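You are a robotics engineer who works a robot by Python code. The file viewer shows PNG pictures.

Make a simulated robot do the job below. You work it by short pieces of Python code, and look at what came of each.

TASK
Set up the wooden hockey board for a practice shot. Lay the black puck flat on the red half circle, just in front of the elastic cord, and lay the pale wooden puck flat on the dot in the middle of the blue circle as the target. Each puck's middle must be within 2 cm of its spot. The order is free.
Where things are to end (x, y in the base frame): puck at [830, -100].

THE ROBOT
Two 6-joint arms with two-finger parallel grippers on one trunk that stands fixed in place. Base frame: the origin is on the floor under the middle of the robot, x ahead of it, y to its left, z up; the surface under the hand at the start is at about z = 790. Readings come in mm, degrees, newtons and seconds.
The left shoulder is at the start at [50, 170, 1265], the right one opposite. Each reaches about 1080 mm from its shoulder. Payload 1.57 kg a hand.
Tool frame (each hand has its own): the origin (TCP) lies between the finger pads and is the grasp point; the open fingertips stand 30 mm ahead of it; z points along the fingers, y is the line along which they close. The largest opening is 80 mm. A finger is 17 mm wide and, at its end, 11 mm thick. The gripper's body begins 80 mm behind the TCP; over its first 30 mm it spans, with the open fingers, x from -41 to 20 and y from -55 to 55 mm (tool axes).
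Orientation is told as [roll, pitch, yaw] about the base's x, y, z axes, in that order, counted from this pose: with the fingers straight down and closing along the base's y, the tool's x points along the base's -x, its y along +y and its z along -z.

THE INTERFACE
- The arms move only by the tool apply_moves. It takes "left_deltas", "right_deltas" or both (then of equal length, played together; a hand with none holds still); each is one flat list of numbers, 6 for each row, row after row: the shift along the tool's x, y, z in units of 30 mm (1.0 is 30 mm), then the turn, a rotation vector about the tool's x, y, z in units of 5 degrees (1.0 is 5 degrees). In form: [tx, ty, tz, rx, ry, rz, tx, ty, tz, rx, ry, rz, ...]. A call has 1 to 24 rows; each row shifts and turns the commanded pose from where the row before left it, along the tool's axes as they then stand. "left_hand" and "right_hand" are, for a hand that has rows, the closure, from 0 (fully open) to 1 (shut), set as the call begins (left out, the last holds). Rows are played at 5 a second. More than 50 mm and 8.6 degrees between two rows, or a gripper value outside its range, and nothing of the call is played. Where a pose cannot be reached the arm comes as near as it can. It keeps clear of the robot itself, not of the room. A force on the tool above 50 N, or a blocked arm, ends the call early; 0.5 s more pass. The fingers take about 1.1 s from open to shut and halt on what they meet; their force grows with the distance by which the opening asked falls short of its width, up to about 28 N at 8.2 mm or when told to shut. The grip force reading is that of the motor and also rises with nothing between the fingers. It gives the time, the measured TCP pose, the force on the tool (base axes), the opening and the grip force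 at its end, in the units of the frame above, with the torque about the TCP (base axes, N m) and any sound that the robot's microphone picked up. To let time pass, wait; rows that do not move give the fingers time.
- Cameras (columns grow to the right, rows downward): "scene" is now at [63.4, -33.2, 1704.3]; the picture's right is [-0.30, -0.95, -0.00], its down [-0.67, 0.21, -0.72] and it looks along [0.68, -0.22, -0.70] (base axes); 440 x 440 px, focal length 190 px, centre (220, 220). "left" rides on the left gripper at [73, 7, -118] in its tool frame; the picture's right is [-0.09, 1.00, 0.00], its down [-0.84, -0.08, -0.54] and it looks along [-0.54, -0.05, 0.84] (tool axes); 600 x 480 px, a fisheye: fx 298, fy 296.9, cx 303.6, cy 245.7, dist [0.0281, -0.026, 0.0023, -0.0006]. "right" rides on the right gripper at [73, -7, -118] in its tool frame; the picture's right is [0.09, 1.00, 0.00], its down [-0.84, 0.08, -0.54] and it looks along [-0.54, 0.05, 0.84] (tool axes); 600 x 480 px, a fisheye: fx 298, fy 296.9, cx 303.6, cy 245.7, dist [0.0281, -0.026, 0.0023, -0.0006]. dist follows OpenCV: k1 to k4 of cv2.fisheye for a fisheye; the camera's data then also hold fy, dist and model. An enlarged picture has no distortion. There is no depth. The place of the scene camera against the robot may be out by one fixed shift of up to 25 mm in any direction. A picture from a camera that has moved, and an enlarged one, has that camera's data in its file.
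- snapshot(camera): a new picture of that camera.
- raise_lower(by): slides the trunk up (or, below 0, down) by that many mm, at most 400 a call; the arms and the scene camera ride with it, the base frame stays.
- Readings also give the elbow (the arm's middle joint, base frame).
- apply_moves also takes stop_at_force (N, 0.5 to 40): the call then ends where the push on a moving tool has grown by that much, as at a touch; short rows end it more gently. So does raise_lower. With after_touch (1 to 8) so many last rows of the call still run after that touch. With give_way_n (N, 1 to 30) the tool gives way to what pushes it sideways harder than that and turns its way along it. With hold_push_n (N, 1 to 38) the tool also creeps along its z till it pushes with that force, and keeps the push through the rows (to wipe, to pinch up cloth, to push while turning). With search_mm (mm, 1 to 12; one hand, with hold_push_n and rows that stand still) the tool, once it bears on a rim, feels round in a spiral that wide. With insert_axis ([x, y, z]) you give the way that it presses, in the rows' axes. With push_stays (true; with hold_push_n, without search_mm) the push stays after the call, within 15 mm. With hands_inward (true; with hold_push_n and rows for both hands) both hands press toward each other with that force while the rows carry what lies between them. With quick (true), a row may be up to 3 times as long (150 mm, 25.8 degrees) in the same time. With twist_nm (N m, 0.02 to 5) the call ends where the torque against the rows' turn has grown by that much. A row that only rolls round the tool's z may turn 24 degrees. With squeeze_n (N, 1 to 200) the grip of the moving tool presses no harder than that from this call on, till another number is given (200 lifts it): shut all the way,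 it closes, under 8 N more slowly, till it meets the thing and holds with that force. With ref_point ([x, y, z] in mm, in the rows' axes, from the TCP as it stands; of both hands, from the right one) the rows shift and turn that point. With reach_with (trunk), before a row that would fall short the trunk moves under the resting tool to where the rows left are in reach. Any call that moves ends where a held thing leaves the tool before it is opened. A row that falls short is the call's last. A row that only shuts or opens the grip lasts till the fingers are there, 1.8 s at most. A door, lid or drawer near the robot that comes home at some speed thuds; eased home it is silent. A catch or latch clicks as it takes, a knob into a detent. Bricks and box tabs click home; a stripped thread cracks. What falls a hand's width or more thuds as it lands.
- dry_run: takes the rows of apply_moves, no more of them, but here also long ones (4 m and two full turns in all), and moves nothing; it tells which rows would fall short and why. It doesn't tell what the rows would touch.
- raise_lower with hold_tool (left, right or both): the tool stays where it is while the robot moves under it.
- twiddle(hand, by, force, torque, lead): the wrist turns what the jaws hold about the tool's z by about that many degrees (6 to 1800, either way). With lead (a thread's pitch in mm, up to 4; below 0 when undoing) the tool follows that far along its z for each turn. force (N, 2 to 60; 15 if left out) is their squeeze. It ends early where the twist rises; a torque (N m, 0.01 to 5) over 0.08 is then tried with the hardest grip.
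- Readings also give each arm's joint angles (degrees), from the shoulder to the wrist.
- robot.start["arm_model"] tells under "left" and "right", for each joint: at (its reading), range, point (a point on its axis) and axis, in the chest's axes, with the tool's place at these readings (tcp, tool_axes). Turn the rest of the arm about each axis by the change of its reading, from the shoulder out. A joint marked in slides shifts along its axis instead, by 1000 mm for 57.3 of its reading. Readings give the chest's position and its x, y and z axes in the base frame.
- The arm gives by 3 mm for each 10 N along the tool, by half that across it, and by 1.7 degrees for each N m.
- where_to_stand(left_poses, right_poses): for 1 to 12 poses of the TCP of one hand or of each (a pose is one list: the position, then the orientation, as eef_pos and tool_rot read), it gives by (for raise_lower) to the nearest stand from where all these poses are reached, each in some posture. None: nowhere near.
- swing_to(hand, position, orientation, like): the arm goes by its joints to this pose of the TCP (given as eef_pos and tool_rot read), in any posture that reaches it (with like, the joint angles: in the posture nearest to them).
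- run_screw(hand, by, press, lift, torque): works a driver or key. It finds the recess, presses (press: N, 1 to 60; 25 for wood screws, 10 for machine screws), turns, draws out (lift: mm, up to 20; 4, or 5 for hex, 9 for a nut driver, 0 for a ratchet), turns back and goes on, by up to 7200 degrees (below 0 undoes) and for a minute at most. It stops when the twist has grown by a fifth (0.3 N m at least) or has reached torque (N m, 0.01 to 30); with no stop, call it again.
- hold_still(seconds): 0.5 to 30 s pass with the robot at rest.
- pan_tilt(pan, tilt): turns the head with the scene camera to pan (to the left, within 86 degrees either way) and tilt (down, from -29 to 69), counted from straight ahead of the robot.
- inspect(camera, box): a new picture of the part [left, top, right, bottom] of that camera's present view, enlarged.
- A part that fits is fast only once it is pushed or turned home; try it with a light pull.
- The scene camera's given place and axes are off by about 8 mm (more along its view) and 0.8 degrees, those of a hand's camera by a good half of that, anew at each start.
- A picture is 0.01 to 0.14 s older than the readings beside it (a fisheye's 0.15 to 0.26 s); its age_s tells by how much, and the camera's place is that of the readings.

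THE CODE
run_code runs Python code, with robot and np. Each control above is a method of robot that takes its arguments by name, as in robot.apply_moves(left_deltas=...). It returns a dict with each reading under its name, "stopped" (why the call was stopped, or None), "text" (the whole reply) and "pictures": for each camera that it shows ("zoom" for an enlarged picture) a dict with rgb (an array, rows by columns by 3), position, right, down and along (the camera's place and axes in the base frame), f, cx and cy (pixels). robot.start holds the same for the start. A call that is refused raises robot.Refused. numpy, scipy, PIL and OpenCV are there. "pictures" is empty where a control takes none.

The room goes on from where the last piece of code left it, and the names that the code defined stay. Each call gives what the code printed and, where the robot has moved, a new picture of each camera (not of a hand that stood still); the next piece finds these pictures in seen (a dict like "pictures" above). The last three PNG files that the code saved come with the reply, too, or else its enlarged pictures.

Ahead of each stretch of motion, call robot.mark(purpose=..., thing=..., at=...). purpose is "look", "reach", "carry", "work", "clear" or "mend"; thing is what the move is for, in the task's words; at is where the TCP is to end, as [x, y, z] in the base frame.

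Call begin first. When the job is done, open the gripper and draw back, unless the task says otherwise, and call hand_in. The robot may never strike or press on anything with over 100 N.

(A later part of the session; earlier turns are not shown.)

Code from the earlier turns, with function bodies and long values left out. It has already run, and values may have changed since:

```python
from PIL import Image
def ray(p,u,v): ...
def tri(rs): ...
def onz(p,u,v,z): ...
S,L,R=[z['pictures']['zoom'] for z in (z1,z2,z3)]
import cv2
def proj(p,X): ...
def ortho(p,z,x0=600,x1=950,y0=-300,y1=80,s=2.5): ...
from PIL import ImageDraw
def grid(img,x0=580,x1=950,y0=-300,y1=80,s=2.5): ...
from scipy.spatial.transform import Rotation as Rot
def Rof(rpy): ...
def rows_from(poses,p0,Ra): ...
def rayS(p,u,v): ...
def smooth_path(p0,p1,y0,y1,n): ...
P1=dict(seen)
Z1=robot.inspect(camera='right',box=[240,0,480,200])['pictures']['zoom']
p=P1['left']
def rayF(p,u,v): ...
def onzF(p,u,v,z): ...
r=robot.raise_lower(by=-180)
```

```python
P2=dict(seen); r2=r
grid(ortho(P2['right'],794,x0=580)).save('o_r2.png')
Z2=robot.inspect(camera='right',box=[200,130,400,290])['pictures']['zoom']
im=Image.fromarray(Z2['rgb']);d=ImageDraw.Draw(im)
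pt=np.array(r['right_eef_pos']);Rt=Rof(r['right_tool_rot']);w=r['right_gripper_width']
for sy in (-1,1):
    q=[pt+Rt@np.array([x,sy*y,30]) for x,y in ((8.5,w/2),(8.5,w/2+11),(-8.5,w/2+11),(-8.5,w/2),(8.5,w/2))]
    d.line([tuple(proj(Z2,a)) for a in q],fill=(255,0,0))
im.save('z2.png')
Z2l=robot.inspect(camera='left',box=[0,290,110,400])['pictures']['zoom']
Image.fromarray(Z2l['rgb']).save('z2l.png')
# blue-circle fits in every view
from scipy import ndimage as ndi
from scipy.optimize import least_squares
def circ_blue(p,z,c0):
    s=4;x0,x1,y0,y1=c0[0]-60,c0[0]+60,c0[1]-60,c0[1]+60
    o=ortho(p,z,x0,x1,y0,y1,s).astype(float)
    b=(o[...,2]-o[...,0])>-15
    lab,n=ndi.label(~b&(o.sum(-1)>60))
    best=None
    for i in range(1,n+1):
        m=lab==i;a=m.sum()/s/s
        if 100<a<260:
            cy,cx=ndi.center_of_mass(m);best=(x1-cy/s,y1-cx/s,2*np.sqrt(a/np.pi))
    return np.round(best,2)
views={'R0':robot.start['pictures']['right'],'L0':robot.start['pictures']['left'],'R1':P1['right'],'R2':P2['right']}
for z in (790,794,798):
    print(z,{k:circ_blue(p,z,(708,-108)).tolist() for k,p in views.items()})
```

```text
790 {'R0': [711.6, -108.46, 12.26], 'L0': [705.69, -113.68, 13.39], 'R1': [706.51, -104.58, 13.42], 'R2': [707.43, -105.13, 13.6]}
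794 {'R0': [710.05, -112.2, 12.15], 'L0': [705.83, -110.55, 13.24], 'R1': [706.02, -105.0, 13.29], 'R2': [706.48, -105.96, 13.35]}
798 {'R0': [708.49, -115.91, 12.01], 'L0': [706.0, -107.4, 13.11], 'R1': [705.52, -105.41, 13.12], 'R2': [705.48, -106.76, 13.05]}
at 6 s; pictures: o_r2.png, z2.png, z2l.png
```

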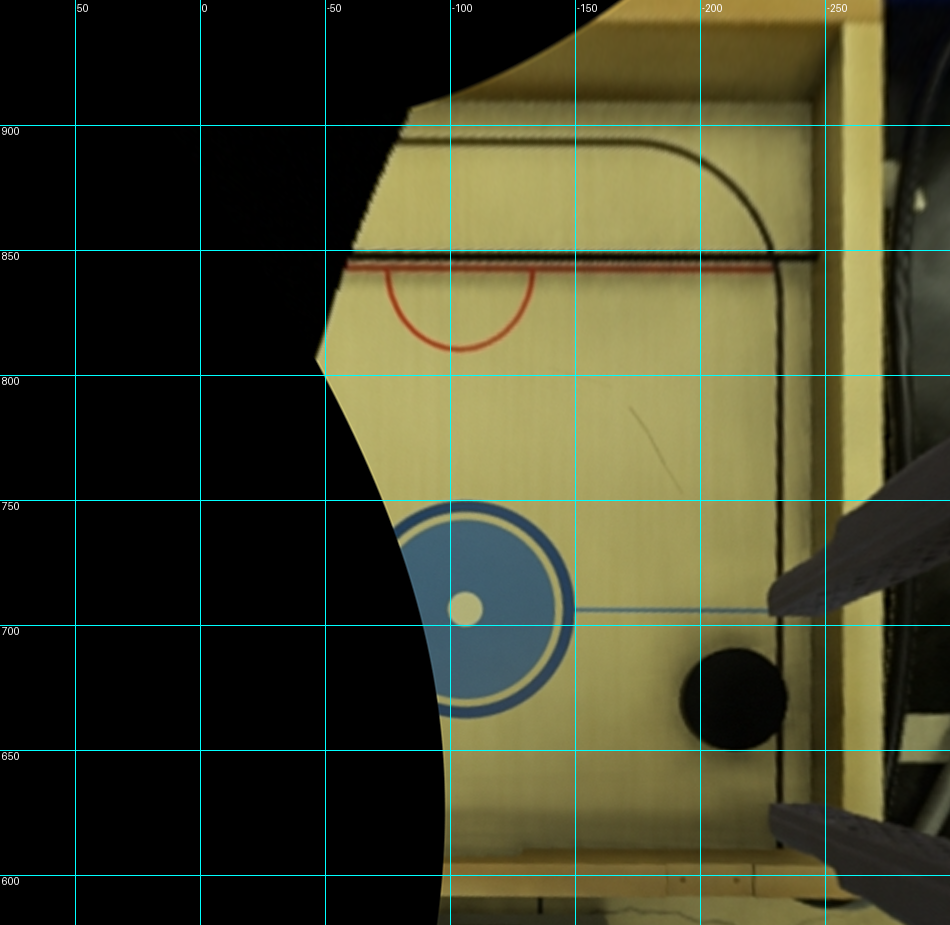

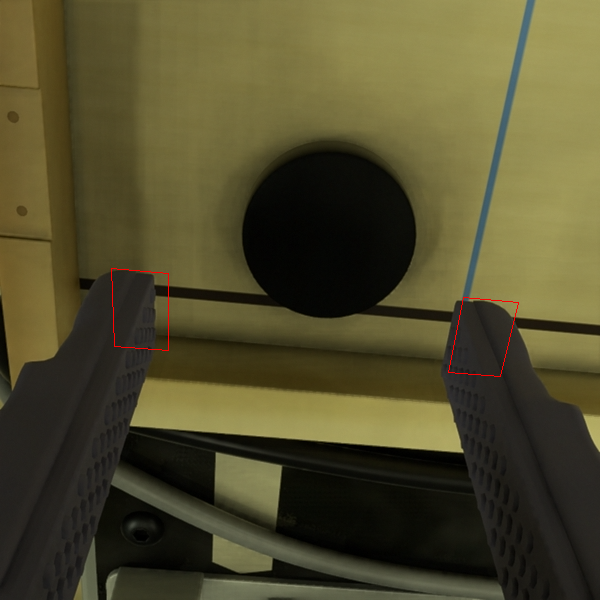

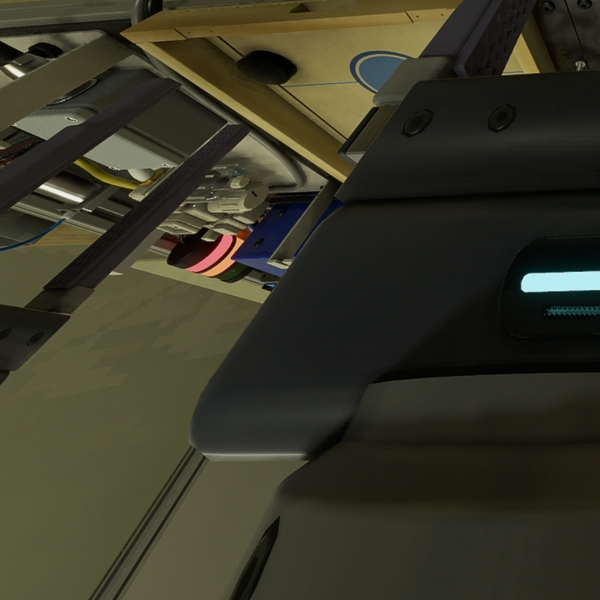

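```python
def xyz(c,r_): return np.array([950-r_/2.5,80-c/2.5,794.])
st=robot.start
V={'L0':(L,'L',st['left_eef_pos'],st['left_tool_rot']),'R0':(R,'R',st['right_eef_pos'],st['right_tool_rot']),
   'R1':(P1['right'],'R',[666.8,-217.4,1044.3],[-0.3,0,-89.7]),'R2':(P2['right'],'R',r2['right_eef_pos'],r2['right_tool_rot'])}
# hand-picked in the top-down views (col,row)
obs={'dot':{'L0':(476,610),'R0':(478.5,598.5),'R1':(462.5,610),'R2':(465,609)},
'hcL':{'L0':(395.5,259),'R0':(398.5,250),'R1':(383,263),'R2':(387,269)},
'hcR':{'L0':(547.5,260),'R0':(546,249),'R1':(532,263),'R2':(533,269)},
'blueR':{'L0':(802,611),'R1':(783,611),'R2':(780,610.5)},
'blueL':{'L0':(144,608.5),'R0':(153.5,598)},
'scrT':{'L0':(647,401),'R0':(644,391),'R1':(630,402),'R2':(630,408)},
'redR':{'L0':(800,260),'R1':(780,264),'R2':(776,270)},
}
keys=list(obs)
def camfix(p,rot,m):
    Rt=Rof(rot);dR=Rt@Rot.from_rotvec(np.radians(m[3:])).as_matrix()@Rt.T
    q=dict(p);q['position']=p['position']+Rt@m[:3]
    for k in ('right','down','along'): q[k]=dR@p[k]
    return q
tips=[((152,274),(8.5,-28.9,30)),((457,301),(8.5,28.9,30))]
def res(x):
    m={'R':x[0:6],'L':x[6:12]};z=x[12];out=[]
    for i,k in enumerate(keys):
        X=np.array([x[13+2*i],x[14+2*i],z])
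        for v,cr in obs[k].items():
            p,c,pos,rot=V[v];uv=proj(p,xyz(*cr));o,d=rayF(camfix(p,rot,m[c]),*uv)
            out+=list((o+d*(z-o[2])/d[2]-X)[:2]/0.6)
    q=camfix(Z2,r2['right_tool_rot'],m['R'])
    for uv,t in tips:
        out+=list((proj(q,np.array(r2['right_eef_pos'])+Rof(r2['right_tool_rot'])@np.array(t))-uv)/5)
    for c in m.values(): out+=list(c[:3]/2.5)+list(c[3:]/0.35)
    return np.array(out)
x0=np.r_[np.zeros(12),792,np.concatenate([xyz(*list(obs[k].values())[0])[:2] for k in keys])]
sol=least_squares(res,x0);x=sol.x
print(x[:13].round(2),np.sqrt(np.diag(np.linalg.inv(sol.jac.T@sol.jac)))[:15].round(2),sol.cost)
for i,k in enumerate(keys): print(k,x[13+2*i:15+2*i].round(1))
mR=x[:6];mL=x[6:12];zf=x[12]
for v,(p,c,pos,rot) in V.items():
    q=camfix(p,rot,mR if c=='R' else mL)
    for nm,cr in (('black',{'L0':(774,706),'R0':(729,682),'R1':(733.5,703),'R2':(735,699.5)}),('pale',{'L0':(256,456),'R0':(221,436)})):
        if v in cr:
            uv=proj(p,xyz(*cr[v])); print(nm,v,[onzF(q,*uv,zf+h)[:2].round(1).tolist() for h in (8,10,12)])
```

```text
[ 8.7000e-01  1.8900e+00 -5.2000e-01 -9.0000e-02  1.1000e-01 -3.6000e-01
 -1.0500e+00  4.1000e+00  9.9000e-01 -5.7000e-01  2.0000e-02 -4.5000e-01
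  7.8958e+02] [0.81 0.75 1.43 0.08 0.08 0.17 1.79 1.64 1.96 0.19 0.21 0.19 1.47 0.76
 0.68] 11.245639661889127
dot [ 709.1 -103.1]
hcL [849.5 -70. ]
hcR [ 849.8 -130.2]
blueR [ 709.6 -232.5]
blueL [708.4  29.1]
scrT [ 793.2 -170.3]
redR [ 849.8 -230.4]
black L0 [[672.8, -212.9], [673.0, -210.7], [673.3, -208.6]]
pale L0 [[769.1, -10.8], [768.9, -9.8], [768.6, -8.7]]
black R0 [[673.2, -210.4], [672.6, -211.7], [672.0, -213.1]]
pale R0 [[769.6, -8.1], [768.5, -10.5], [767.4, -13.0]]
black R1 [[671.6, -211.2], [671.6, -210.8], [671.5, -210.4]]
black R2 [[672.6, -211.5], [672.5, -210.8], [672.4, -210.0]]
at 6 s; pictures: none, as the robot has not moved
```

```python
def cur(r): return np.array(r['right_eef_pos']),Rof(r['right_tool_rot'])
robot.mark(purpose='reach',thing='black puck',at=[672,-211,821])
cmd=np.array([672.3,-211.0,r['right_eef_pos'][2]])
pa=np.array([668,-218,cmd[2]]);Ra=Rof((0,0,-90))
rows=rows_from([(pa+(cmd-pa)*t,Ra) for t in (0.5,1)],pa,Ra)
r=robot.apply_moves(right_deltas=rows)
print(r['right_eef_pos'],r['right_tool_rot'],r['stopped'])
r=robot.raise_lower(by=821.8-r['right_eef_pos'][2],stop_at_force=4)
print(r['text'])
```

```text
[670.9, -211.4, 864.0] [-0.3, 0.1, -89.7] None
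clock: 10.7
left_eef_pos: [518.8, 169.9, 822.6]
left_tool_rot: [0.0, 0.1, 0.0]
left_ft_force: [0.3, -0.7, 0.0]
left_torque: [0.01, -0.03, 0.0]
left_gripper_width: 80.0
left_grip_force: 0.0
left_joint angles: [0.0, 0.0, 1.1, 2.9, 0.0, -90.0, 0.0]
left_elbow: [418.8, 169.9, 1044.8]
right_eef_pos: [671.1, -211.0, 822.9]
right_tool_rot: [-0.2, 0.1, -89.7]
right_ft_force: [-0.6, -0.5, 0.3]
right_torque: [0.01, 0.0, 0.01]
right_gripper_width: 57.8
right_grip_force: 0.0
right_joint angles: [3.7, 0.0, 6.5, 6.2, 0.0, -90.2, 86.1]
right_elbow: [571.1, -206.6, 1043.8]
trunk travel left (down, up): [-549.0, 421.0]
chest position: [0.1, -1.1, 1043.8]
chest axes: [[1.0, 0.0, -0.0003], [0.0, 1.0, 0.0001], [0.0003, -0.0001, 1.0]]
head pan, tilt: [-17.7, 44.3]
stopped: the force on the tool changed by as much as was asked; the commanded pose is now the measured one
at 11 s; pictures: scene, right, left
```

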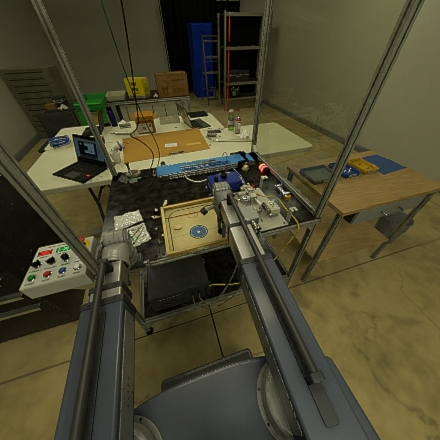

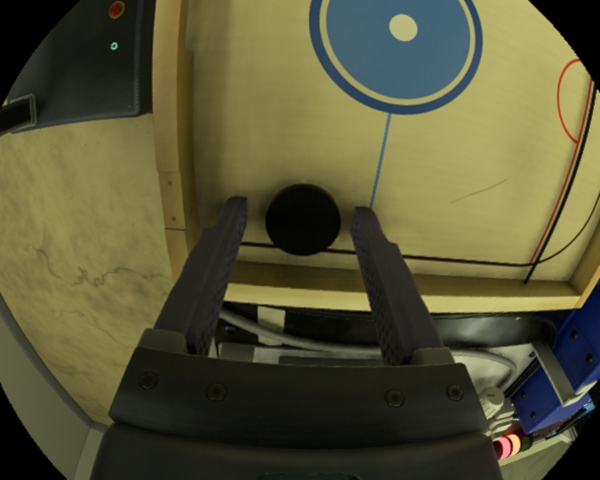

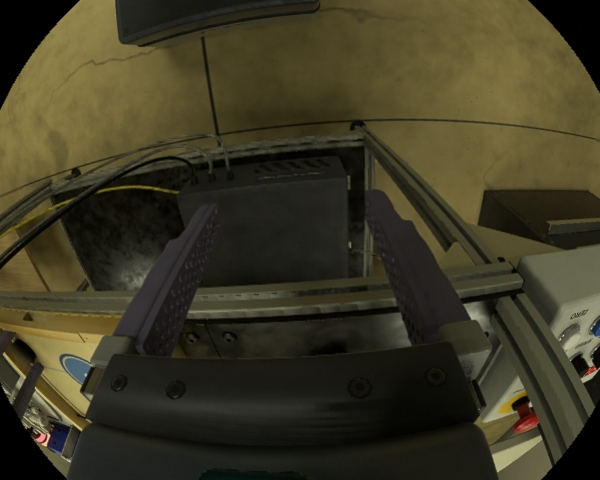

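```python
P3=dict(seen);r3=r
Z3=robot.inspect(camera='right',box=[210,150,400,290])['pictures']['zoom']
Image.fromarray(np.clip(255*(Z3['rgb']/255.)**0.6,0,255).astype(np.uint8)).save('z3.png')
Z3l=robot.inspect(camera='left',box=[0,325,60,385])['pictures']['zoom']
Image.fromarray(np.clip(255*(Z3l['rgb']/255.)**0.6,0,255).astype(np.uint8)[::-1,::-1]).save('z3l.png')
Z3s=robot.inspect(camera='scene',box=[185,205,245,265])['pictures']['zoom']
Image.fromarray(np.clip(255*(Z3s['rgb']/255.)**0.7,0,255).astype(np.uint8)).save('z3s.png')
q=camfix(P3['right'],r['right_tool_rot'],mR)
for z in (788,790,792,794): print(z,circ_blue(q,z,(708,-105)))
```

```text
788 [ 712.17 -102.22   14.33]
790 [ 711.57 -102.66   14.14]
792 [ 710.98 -103.11   13.95]
794 [ 710.39 -103.53   13.77]
at 11 s; pictures: z3.png, z3l.png, z3s.png
```

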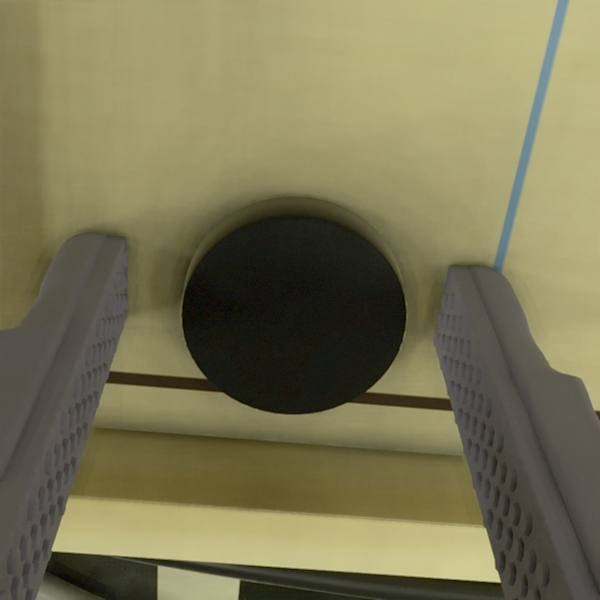

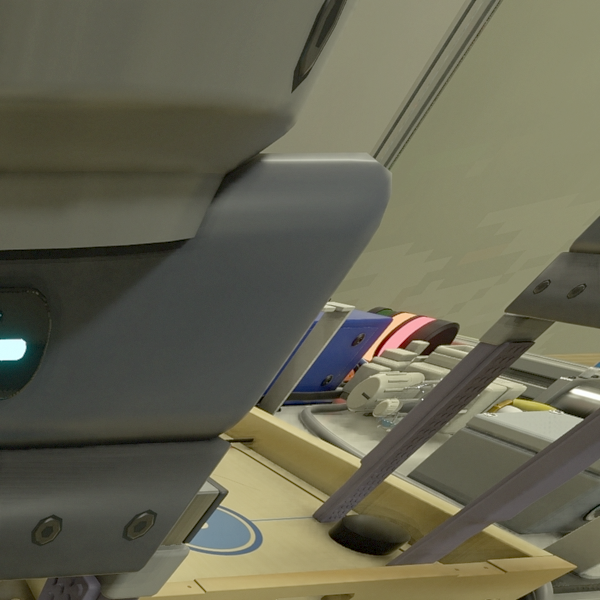

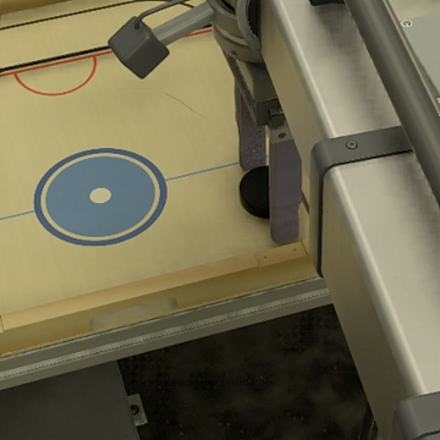

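```python
robot.mark(purpose='reach',thing='black puck',at=[671,-211,823])
r=robot.apply_moves(right_deltas=[0]*6,right_hand=1,squeeze_n=15)
print(r['right_eef_pos'],r['right_gripper_width'],r['right_grip_force'],r['right_ft_force'],r['stopped'])
zg=r['right_eef_pos'][2]
if 34<r['right_gripper_width']<44 and r['right_grip_force']>5:
    robot.mark(purpose='carry',thing='black puck',at=[827,-100,823])
    r=robot.raise_lower(by=28)
print(r['text'])
```

```text
[671.5, -210.8, 823.0] 40.2 13.5 [-0.9, 0.6, -1.3] None
clock: 13.1
left_eef_pos: [519.1, 169.3, 850.8]
left_tool_rot: [0.0, 0.1, 0.0]
left_ft_force: [1.0, -0.1, -0.6]
left_torque: [0.01, 0.04, 0.0]
left_gripper_width: 80.0
left_grip_force: 0.1
left_joint angles: [0.0, 0.0, 1.1, 2.9, 0.0, -90.0, 0.0]
left_elbow: [418.1, 172.7, 1071.8]
right_eef_pos: [671.3, -209.4, 852.0]
right_tool_rot: [-0.2, 0.1, -89.7]
right_ft_force: [-0.8, 0.3, 0.3]
right_torque: [0.05, 0.0, -0.02]
right_gripper_width: 40.2
right_grip_force: 13.5
right_joint angles: [3.7, 0.0, 6.5, 6.2, 0.0, -90.2, 86.1]
right_elbow: [572.1, -204.8, 1072.8]
trunk travel left (down, up): [-577.0, 393.0]
chest position: [0.4, -0.7, 1070.7]
chest axes: [[1.0, 0.0, -0.0005], [0.0, 1.0, 0.0001], [0.0005, -0.0001, 1.0]]
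head pan, tilt: [-17.7, 44.3]
at 13 s; pictures: scene, right, left
```

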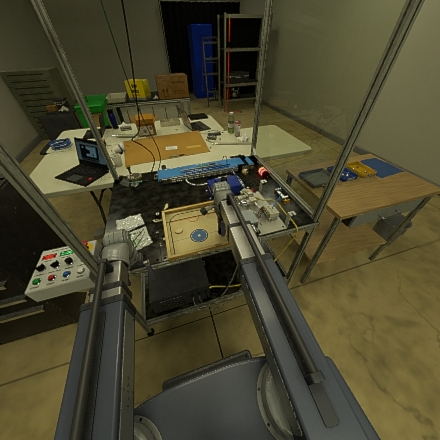

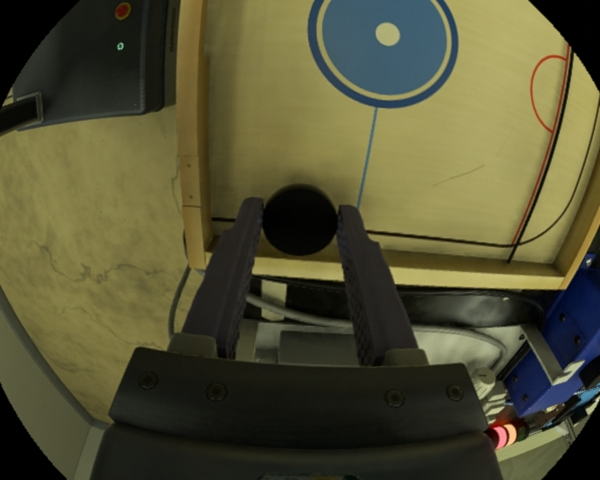

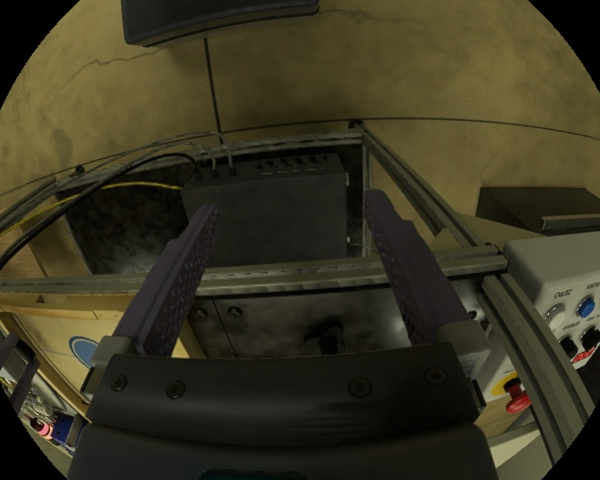

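```python
P4=dict(seen)
def puck_in_tool(p,r,uv,ztool=20):
    q=camfix(p,r['right_tool_rot'],mR);pt,Rt=cur(r)
    o,d=rayF(q,*uv);o=Rt.T@(o-pt);d=Rt.T@d
    return o+d*(ztool-o[2])/d[2]
print('puck in tool',puck_in_tool(P4['right'],r,(300.3,221)).round(1))
pa,Ra=cur(r)
tgt=np.array([825.5,-100.5,pa[2]])
rows=rows_from(smooth_path(pa,tgt,-89.7,0,15),pa,Ra)
dr=robot.dry_run(right_deltas=rows);print(dr['text'])
if 'every row' in dr['text']:
    robot.mark(purpose='carry',thing='black puck',at=[826,-100,823])
    r=robot.apply_moves(right_deltas=rows)
    print(r['text'])
```

```text
puck in tool [ 2.4  1.8 20. ]
every row is in reach
clock: 16.4
left_eef_pos: [519.3, 169.3, 850.9]
left_tool_rot: [0.0, 0.1, 0.0]
left_ft_force: [0.0, -0.2, 0.6]
left_torque: [0.0, -0.02, 0.03]
left_gripper_width: 80.0
left_grip_force: 0.1
left_joint angles: [0.0, 0.0, 1.1, 2.9, 0.0, -90.0, 0.0]
left_elbow: [418.1, 172.7, 1071.8]
right_eef_pos: [826.4, -103.4, 851.7]
right_tool_rot: [-0.1, 0.3, -0.1]
right_ft_force: [-0.3, 0.8, -0.5]
right_torque: [0.03, 0.0, 0.01]
right_gripper_width: 40.2
right_grip_force: 13.5
right_joint angles: [-5.1, 0.0, 11.0, 10.7, -0.2, -90.2, 5.3]
right_elbow: [724.2, -107.1, 1073.5]
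right joints allow a turn about the tool's z of: [160.0, -170.0]
trunk travel left (down, up): [-577.0, 393.0]
chest position: [0.6, -0.5, 1070.9]
chest axes: [[1.0, 0.0, -0.0007], [0.0, 1.0, -0.0001], [0.0007, 0.0001, 1.0]]
head pan, tilt: [-17.7, 44.3]
at 16 s; pictures: scene, right
```

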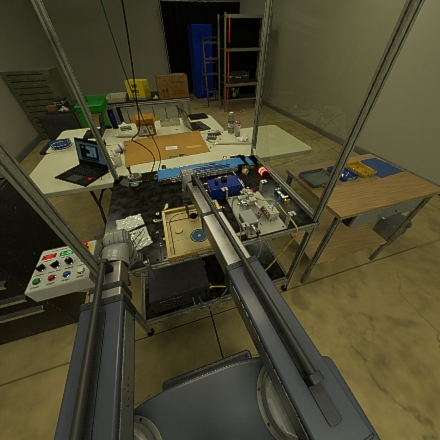

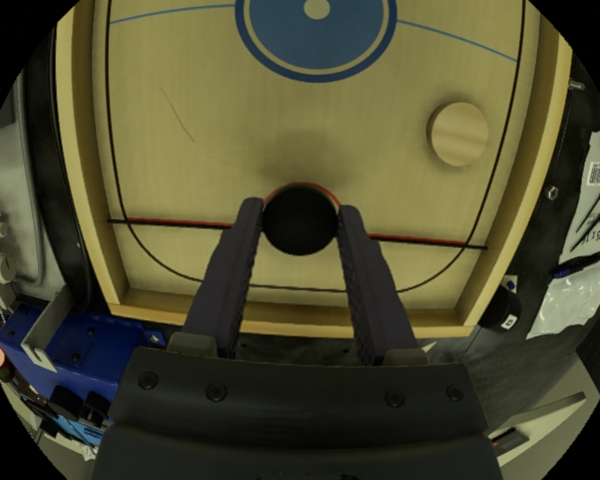

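```python
P5=dict(seen);r5=r
q=camfix(P5['right'],r['right_tool_rot'],mR)
grid(ortho(q,792,x0=580)).save('o5.png')
Z5=robot.inspect(camera='right',box=[200,140,400,300])['pictures']['zoom']
qz=camfix(Z5,r['right_tool_rot'],mR)
def fit_dark(Z,qz,z,seed,th=45):
    g=Z['rgb'].astype(float);m=ndi.gaussian_filter(g.sum(-1)/3,1.5)
    return m
im=Image.fromarray(np.clip(255*(Z5['rgb']/255.)**0.6,0,255).astype(np.uint8));d=ImageDraw.Draw(im)
pt,Rt=cur(r);c=pt+Rt@puck_in_tool(P5['right'],r,(300.3,221))
th=np.linspace(0,2*np.pi,60)
d.line([tuple(a) for a in proj(qz,c+20*np.stack([np.cos(th),np.sin(th),0*th],-1))],fill=(0,255,0))
im.save('z5.png');print(c,pt)
print('dot',circ_blue(q,792,(708,-105)))
print('pale',[onzF(q,460.5,133.5,z).round(1) for z in (800,802,804)])
```

```text
[ 824.75696793 -100.24620988  831.70282769] [ 826.4 -103.4  851.7]
dot [701.42 -51.01  15.39]
pale [array([769.7,  -7.4, 800. ]), array([769.5,  -8.6, 802. ]), array([769.3,  -9.7, 804. ])]
at 16 s; pictures: o5.png, z5.png
```

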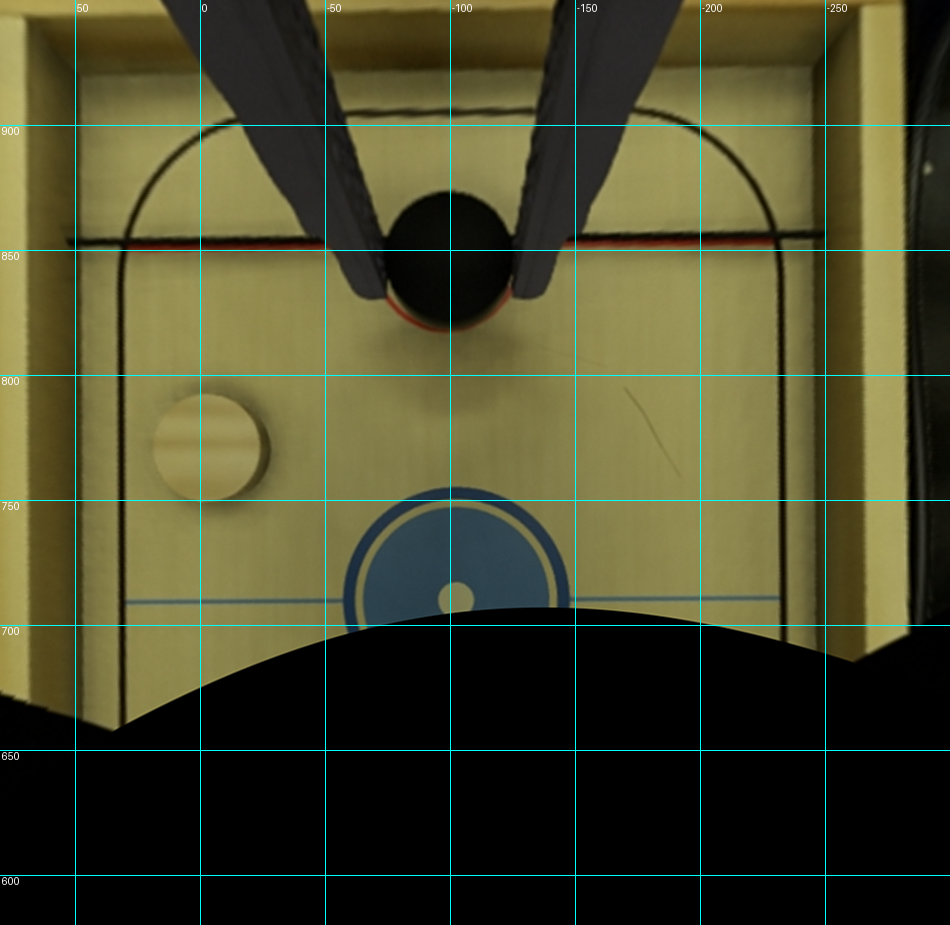

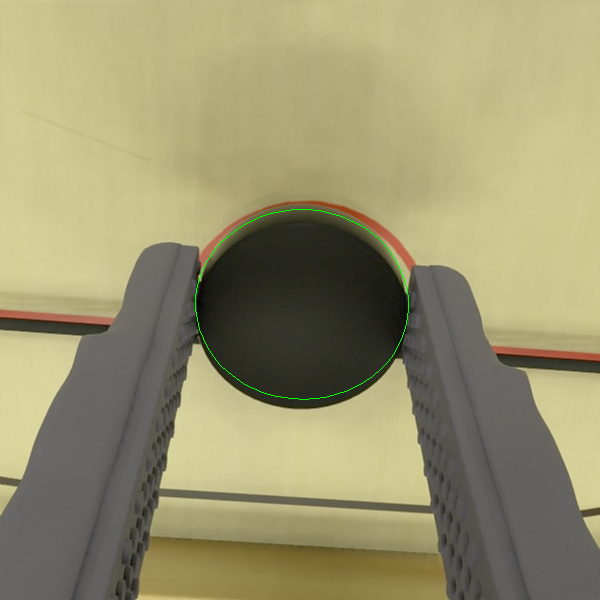

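```python
robot.mark(purpose='carry',thing='black puck',at=[826,-103,823])
r=robot.raise_lower(by=823.0-r['right_eef_pos'][2],stop_at_force=4)
print(r['text'])
```

```text
clock: 19.0
left_eef_pos: [519.8, 171.9, 822.3]
left_tool_rot: [0.0, 0.0, 0.0]
left_ft_force: [-0.2, 0.0, -0.4]
left_torque: [-0.01, -0.04, 0.01]
left_gripper_width: 80.0
left_grip_force: 0.0
left_joint angles: [0.1, 0.0, 1.1, 2.9, 0.0, -90.0, -0.1]
left_elbow: [421.7, 172.9, 1044.5]
right_eef_pos: [826.1, -103.0, 823.7]
right_tool_rot: [0.0, 0.2, -0.2]
right_ft_force: [-1.0, -0.6, 7.7]
right_torque: [0.05, -0.05, -0.01]
right_gripper_width: 40.2
right_grip_force: 13.6
right_joint angles: [-5.0, 0.0, 11.0, 10.7, -0.1, -90.1, 5.4]
right_elbow: [726.4, -109.6, 1042.8]
trunk travel left (down, up): [-549.0, 421.0]
chest position: [-0.6, 0.4, 1043.6]
chest axes: [[1.0, 0.0, 0.0], [0.0, 1.0, -0.0002], [0.0, 0.0002, 1.0]]
head pan, tilt: [-17.7, 44.3]
stopped: the force on the tool changed by as much as was asked; the commanded pose is now the measured one
at 19 s; pictures: scene, right, left
```

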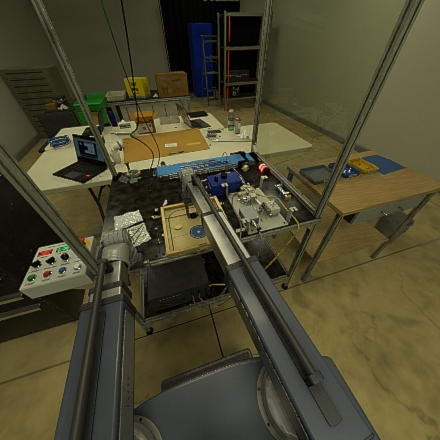

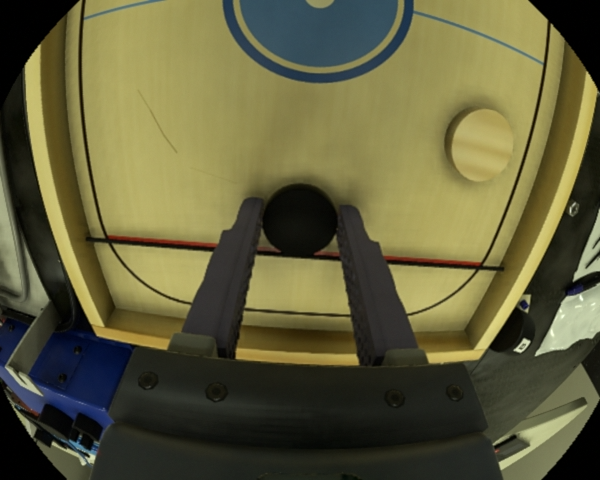

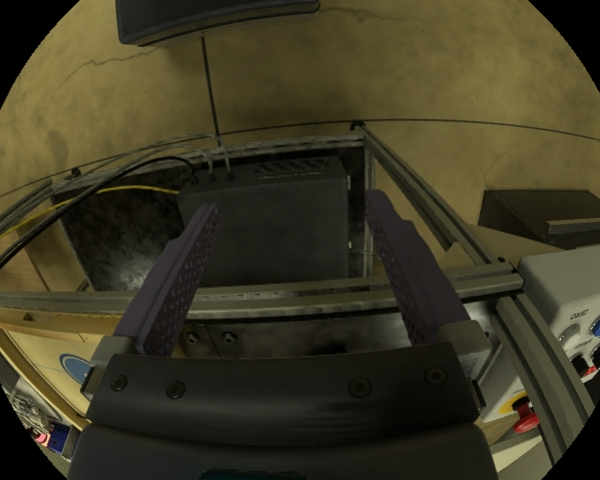

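```python
P6=dict(seen);r6=r
q=camfix(P6['right'],r['right_tool_rot'],mR)
print('pale',[onzF(q,482,145,z).round(1) for z in (800,802,804)])
robot.mark(purpose='clear',thing='black puck',at=[826,-103,851])
r=robot.apply_moves(right_deltas=[0]*6,right_hand=0.275)
print(r['right_eef_pos'],r['right_gripper_width'],r['right_ft_force'],r['stopped'])
if r['right_gripper_width']>50:
    r=robot.raise_lower(by=28)
    print(r['right_eef_pos'],r['right_tool_rot'],r['right_gripper_width'],r['right_ft_force'],r['stopped'])
    pa,Ra=cur(r)
    tgt=np.array([769.5,-10.5,pa[2]])
    rows=rows_from(smooth_path(pa,tgt,r['right_tool_rot'][2],0,7),pa,Ra)
    dr=robot.dry_run(right_deltas=rows);print(dr['text'])
    if 'every row' in dr['text'] and pa[2]>845:
        robot.mark(purpose='reach',thing='pale wooden puck',at=[769,-10,824])
        r=robot.apply_moves(right_deltas=rows)
        print(r['text'])
```

```text
pale [array([769.7, -10.2, 800. ]), array([769.5, -11.5, 802. ]), array([769.2, -12.9, 804. ])]
[826.0, -102.7, 823.7] 55.5 [0.2, -0.4, 0.1] stopped in row 1 (right hand): the force on the tool passed its limit at 82 N (the readings are from after the stop); the commanded pose is now the measured one
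[827.7, -102.1, 850.4] [0.0, 0.0, -0.3] 50.7 [0.2, -0.4, -0.5] None
every row is in reach
clock: 23.9
left_eef_pos: [518.6, 171.2, 851.4]
left_tool_rot: [0.0, 0.1, 0.0]
left_ft_force: [-0.6, -0.1, 0.3]
left_torque: [-0.01, 0.0, 0.01]
left_gripper_width: 80.0
left_grip_force: 0.0
left_joint angles: [0.0, 0.0, 1.1, 2.9, 0.0, -90.0, 0.0]
left_elbow: [422.9, 171.9, 1071.3]
right_eef_pos: [769.2, -10.6, 850.3]
right_tool_rot: [0.0, 0.0, -0.3]
right_ft_force: [-0.7, 0.7, 0.1]
right_torque: [0.01, -0.02, 0.01]
right_gripper_width: 50.7
right_grip_force: 0.1
right_joint angles: [-12.5, 0.0, 9.7, 9.5, 0.0, -90.1, 12.8]
right_elbow: [670.4, -32.9, 1071.9]
right joints allow a turn about the tool's z of: [160.0, -180.0]
trunk travel left (down, up): [-577.0, 393.0]
chest position: [1.2, -0.6, 1070.6]
chest axes: [[1.0, 0.0, -0.0005], [0.0, 1.0, -0.0002], [0.0005, 0.0002, 1.0]]
head pan, tilt: [-17.7, 44.3]
stops so far: 1, the hardest at 82 N
at 24 s; hardest force stop 82 N; pictures: scene, right, left
```

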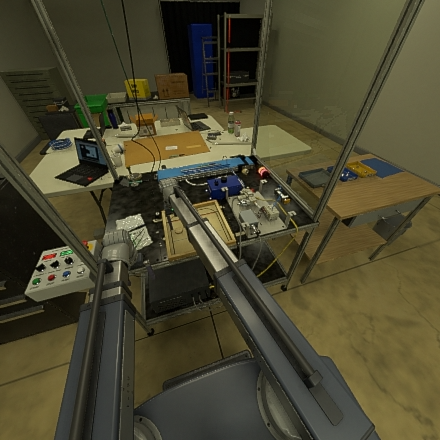

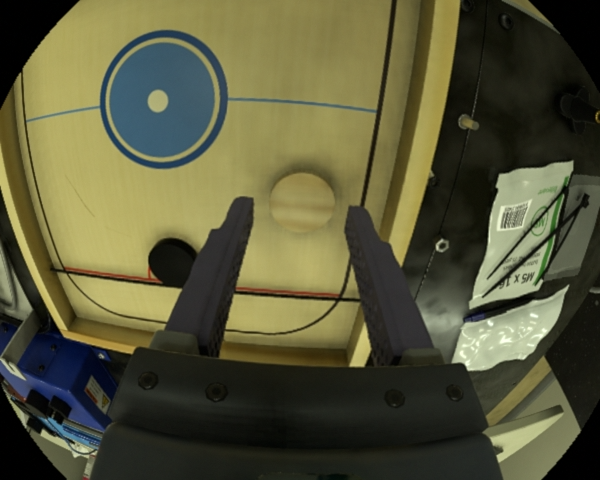

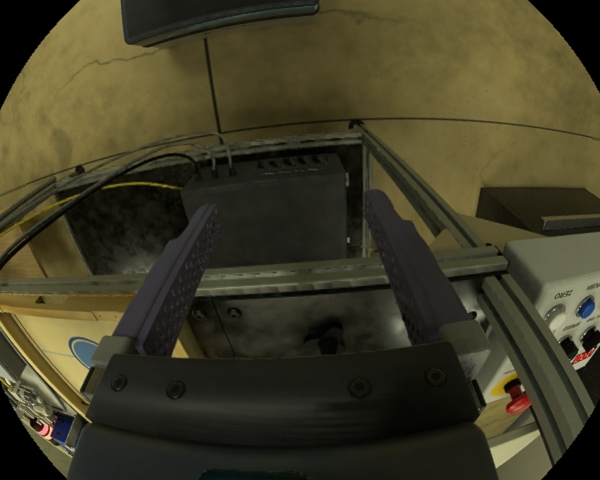

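```python
P7=dict(seen);r7=r
q=camfix(P7['right'],r['right_tool_rot'],mR)
grid(ortho(q,792,x0=580)).save('o7.png')
print('dot',circ_blue(q,792,(708,-105)))
Z7=robot.inspect(camera='right',box=[215,140,395,290])['pictures']['zoom']
qz=camfix(Z7,r['right_tool_rot'],mR)
im=Image.fromarray(Z7['rgb']);d=ImageDraw.Draw(im)
pt,Rt=cur(r)
d.line([tuple(a) for a in proj(qz,np.array([769.5,-10.5,802])+20*np.stack([np.cos(th),np.sin(th),0*th],-1))],fill=(0,255,0))
for sy in (-1,1):
  for zz,col in ((30,(255,0,0)),(30+pt[2]-832,(0,255,255))):
    w=r['right_gripper_width']
    qq=[pt+Rt@np.array([x,sy*y,zz]) for x,y in ((8.5,w/2),(8.5,w/2+11),(-8.5,w/2+11),(-8.5,w/2),(8.5,w/2))]
    d.line([tuple(proj(qz,a)) for a in qq],fill=col)
im.save('z7.png')
Z7b=robot.inspect(camera='right',box=[120,210,230,320])['pictures']['zoom']
Image.fromarray(np.clip(255*(Z7b['rgb']/255.)**0.6,0,255).astype(np.uint8)).save('z7b.png')
```

```text
dot [ 709.94 -103.37   13.9 ]
at 24 s; pictures: o7.png, z7.png, z7b.png
```

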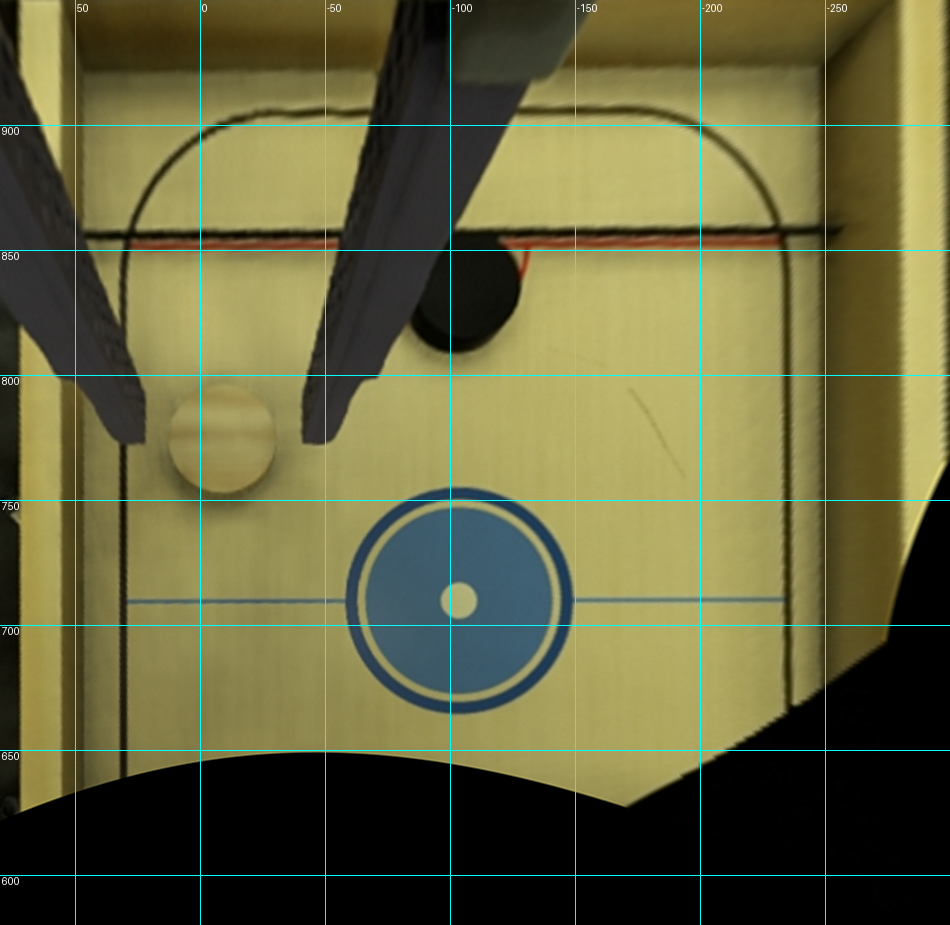

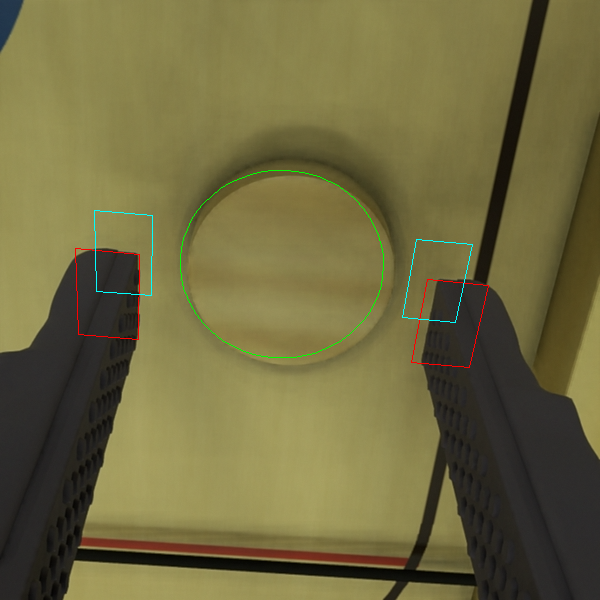

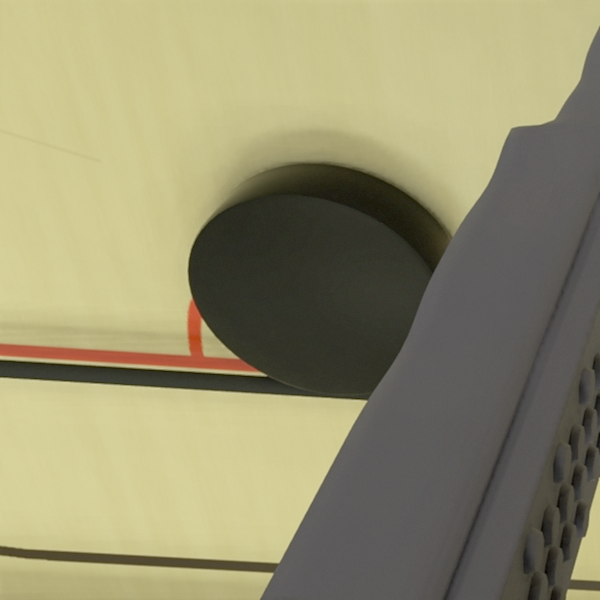

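```python
robot.mark(purpose='reach',thing='pale wooden puck',at=[769,-10,826])
r=robot.raise_lower(by=-24.5,stop_at_force=4)
print(r['text'])
Z8=robot.inspect(camera='right',box=[215,150,395,290])['pictures']['zoom']
```

```text
clock: 25.8
left_eef_pos: [518.5, 171.7, 826.5]
left_tool_rot: [0.0, 0.1, 0.0]
left_ft_force: [-0.4, 0.3, -0.5]
left_torque: [0.0, 0.02, 0.02]
left_gripper_width: 80.0
left_grip_force: 0.1
left_joint angles: [0.1, 0.0, 1.1, 2.9, 0.0, -90.0, -0.1]
left_elbow: [420.5, 169.7, 1046.1]
right_eef_pos: [768.4, -11.1, 825.6]
right_tool_rot: [0.0, 0.0, -0.3]
right_ft_force: [0.1, -0.1, -0.3]
right_torque: [-0.02, 0.0, -0.02]
right_gripper_width: 50.7
right_grip_force: 0.0
right_joint angles: [-12.5, 0.0, 9.7, 9.5, 0.0, -90.1, 12.8]
right_elbow: [670.4, -34.2, 1047.4]
trunk travel left (down, up): [-552.0, 418.0]
chest position: [2.1, -0.1, 1046.2]
chest axes: [[1.0, 0.0, -0.0006], [0.0, 1.0, -0.0002], [0.0006, 0.0002, 1.0]]
head pan, tilt: [-17.7, 44.3]
stops so far: 1, the hardest at 82 N
at 26 s; pictures: scene, right, left, 085_zoom.png
```

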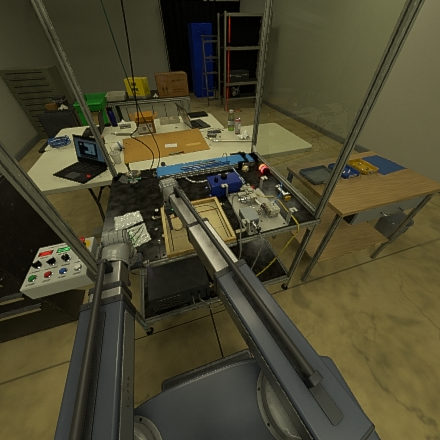

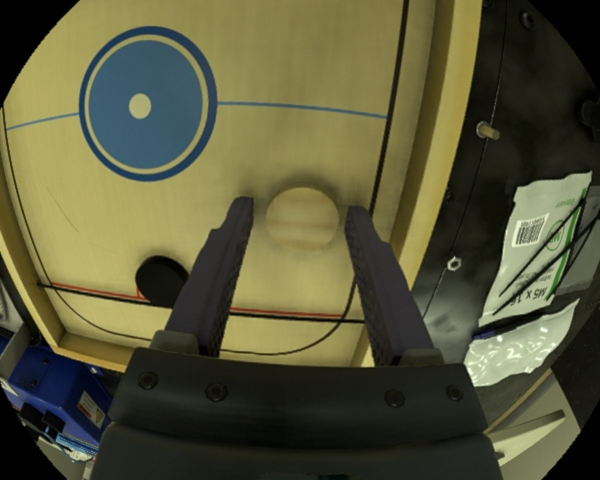

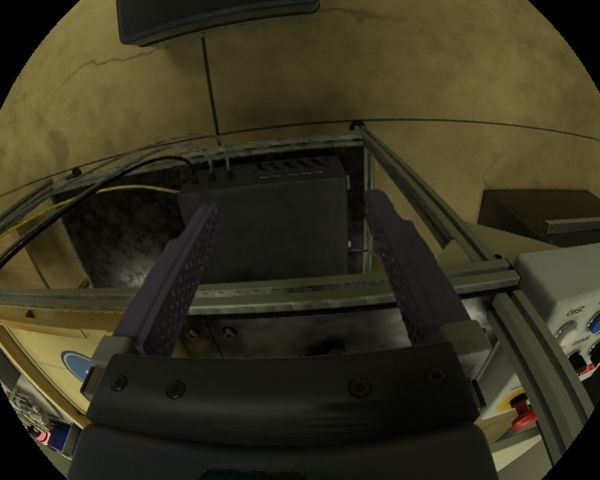

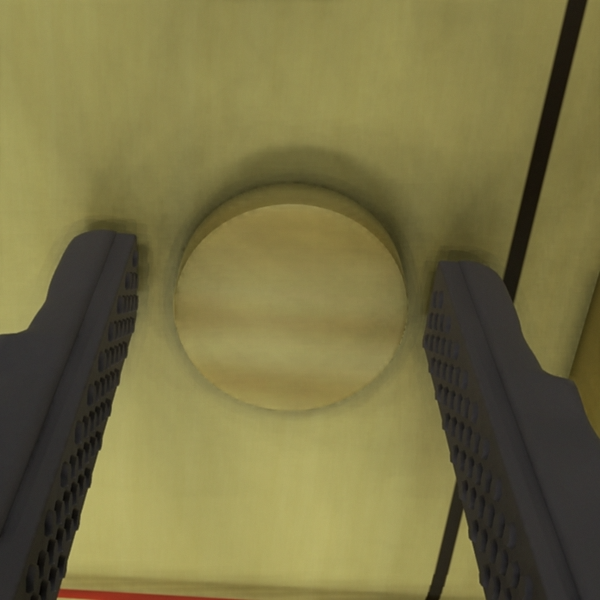

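```python
robot.mark(purpose='reach',thing='pale wooden puck',at=[769,-10,826])
r=robot.apply_moves(right_deltas=[0]*6,right_hand=1,squeeze_n=15)
print(r['right_eef_pos'],r['right_gripper_width'],r['right_grip_force'],r['right_ft_force'],r['stopped'])
if r['stopped'] is None and 36<r['right_gripper_width']<44 and r['right_grip_force']>5:
    robot.mark(purpose='carry',thing='pale wooden puck',at=[709,-104,826])
    r=robot.raise_lower(by=20)
    print(r['right_eef_pos'],r['right_gripper_width'],r['right_grip_force'],r['stopped'])
    if r['stopped'] is None and r['right_gripper_width']>36:
        pa,Ra=cur(r);pa[:2]=[769.2,-10.6]
        rows=rows_from(smooth_path(pa,(709,-104,pa[2]),r['right_tool_rot'][2],r['right_tool_rot'][2],7),pa,Ra)
        dr=robot.dry_run(right_deltas=rows);print(dr['text'])
        if 'every row' in dr['text']:
            r=robot.apply_moves(right_deltas=rows)
print(r['text'])
```

```text
[768.4, -11.3, 825.8] 39.8 12.9 [0.1, 0.1, -0.5] None
[767.8, -12.0, 845.4] 39.8 13.3 None
every row is in reach
clock: 29.8
left_eef_pos: [519.6, 169.9, 845.2]
left_tool_rot: [0.0, 0.1, 0.0]
left_ft_force: [-0.2, 0.5, -0.5]
left_torque: [-0.02, 0.0, 0.0]
left_gripper_width: 80.0
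left_grip_force: 0.0
left_joint angles: [0.1, 0.0, 1.1, 2.9, 0.0, -90.0, -0.1]
left_elbow: [422.4, 172.5, 1066.9]
right_eef_pos: [707.8, -104.3, 845.8]
right_tool_rot: [0.1, 0.2, -0.1]
right_ft_force: [-0.3, 0.3, -0.1]
right_torque: [-0.01, 0.0, -0.03]
right_gripper_width: 39.8
right_grip_force: 13.5
right_joint angles: [-5.6, 0.0, 7.6, 7.3, 0.0, -90.1, 5.8]
right_elbow: [607.3, -113.4, 1066.0]
right joints allow a turn about the tool's z of: [160.0, -170.0]
trunk travel left (down, up): [-572.0, 398.0]
chest position: [0.4, -0.2, 1066.6]
chest axes: [[1.0, 0.0, -0.0004], [0.0, 1.0, 0.0], [0.0004, 0.0, 1.0]]
head pan, tilt: [-17.7, 44.3]
stops so far: 1, the hardest at 82 N
at 30 s; pictures: scene, right, left
```

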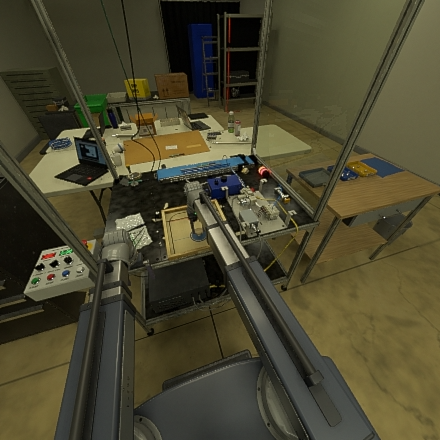

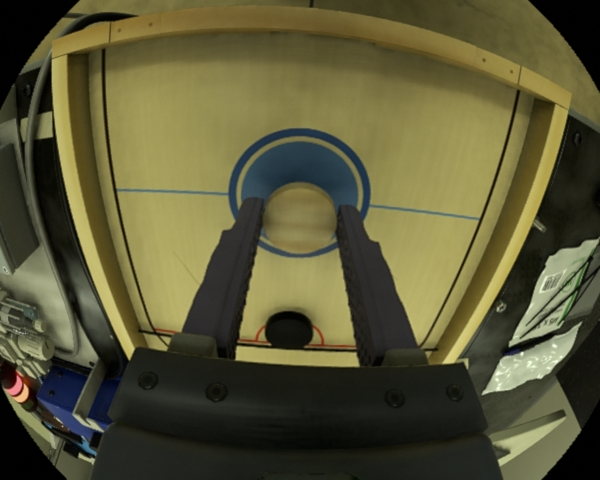

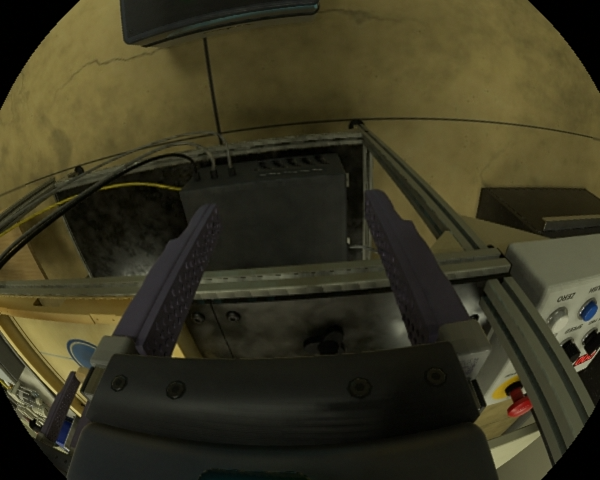

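```python
q=camfix(seen['right'],r['right_tool_rot'],mR)
print('held puck',onzF(q,300,220,822).round(1),'line',onzF(q,118,189.5,792).round(1),onzF(q,478,218,792).round(1))
robot.mark(purpose='carry',thing='pale wooden puck',at=[708,-104,826])
r=robot.raise_lower(by=-19.2,stop_at_force=3)
print(r['text'])
```

```text
held puck [ 707.4 -103.   822. ] line [ 708.7 -230.3  792. ] [706.9  25.7 792. ]
clock: 31.8
left_eef_pos: [520.2, 170.8, 826.9]
left_tool_rot: [0.0, 0.1, 0.0]
left_ft_force: [-1.0, -0.5, 0.2]
left_torque: [0.01, 0.0, 0.01]
left_gripper_width: 80.0
left_grip_force: 0.0
left_joint angles: [0.1, 0.0, 1.1, 2.9, 0.0, -90.0, -0.1]
left_elbow: [416.6, 172.5, 1050.3]
right_eef_pos: [709.2, -105.8, 827.3]
right_tool_rot: [0.0, 0.2, -0.1]
right_ft_force: [0.1, -1.0, 1.2]
right_torque: [0.02, -0.01, 0.0]
right_gripper_width: 39.8
right_grip_force: 13.7
right_joint angles: [-5.7, 0.0, 7.6, 7.4, 0.0, -90.2, 5.8]
right_elbow: [607.3, -113.9, 1049.2]
trunk travel left (down, up): [-553.0, 417.0]
chest position: [0.7, -0.7, 1046.7]
chest axes: [[1.0, 0.0, -0.0005], [0.0, 1.0, -0.0001], [0.0005, 0.0001, 1.0]]
head pan, tilt: [-17.7, 44.3]
stops so far: 1, the hardest at 82 N
at 32 s; pictures: scene, right, left
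```

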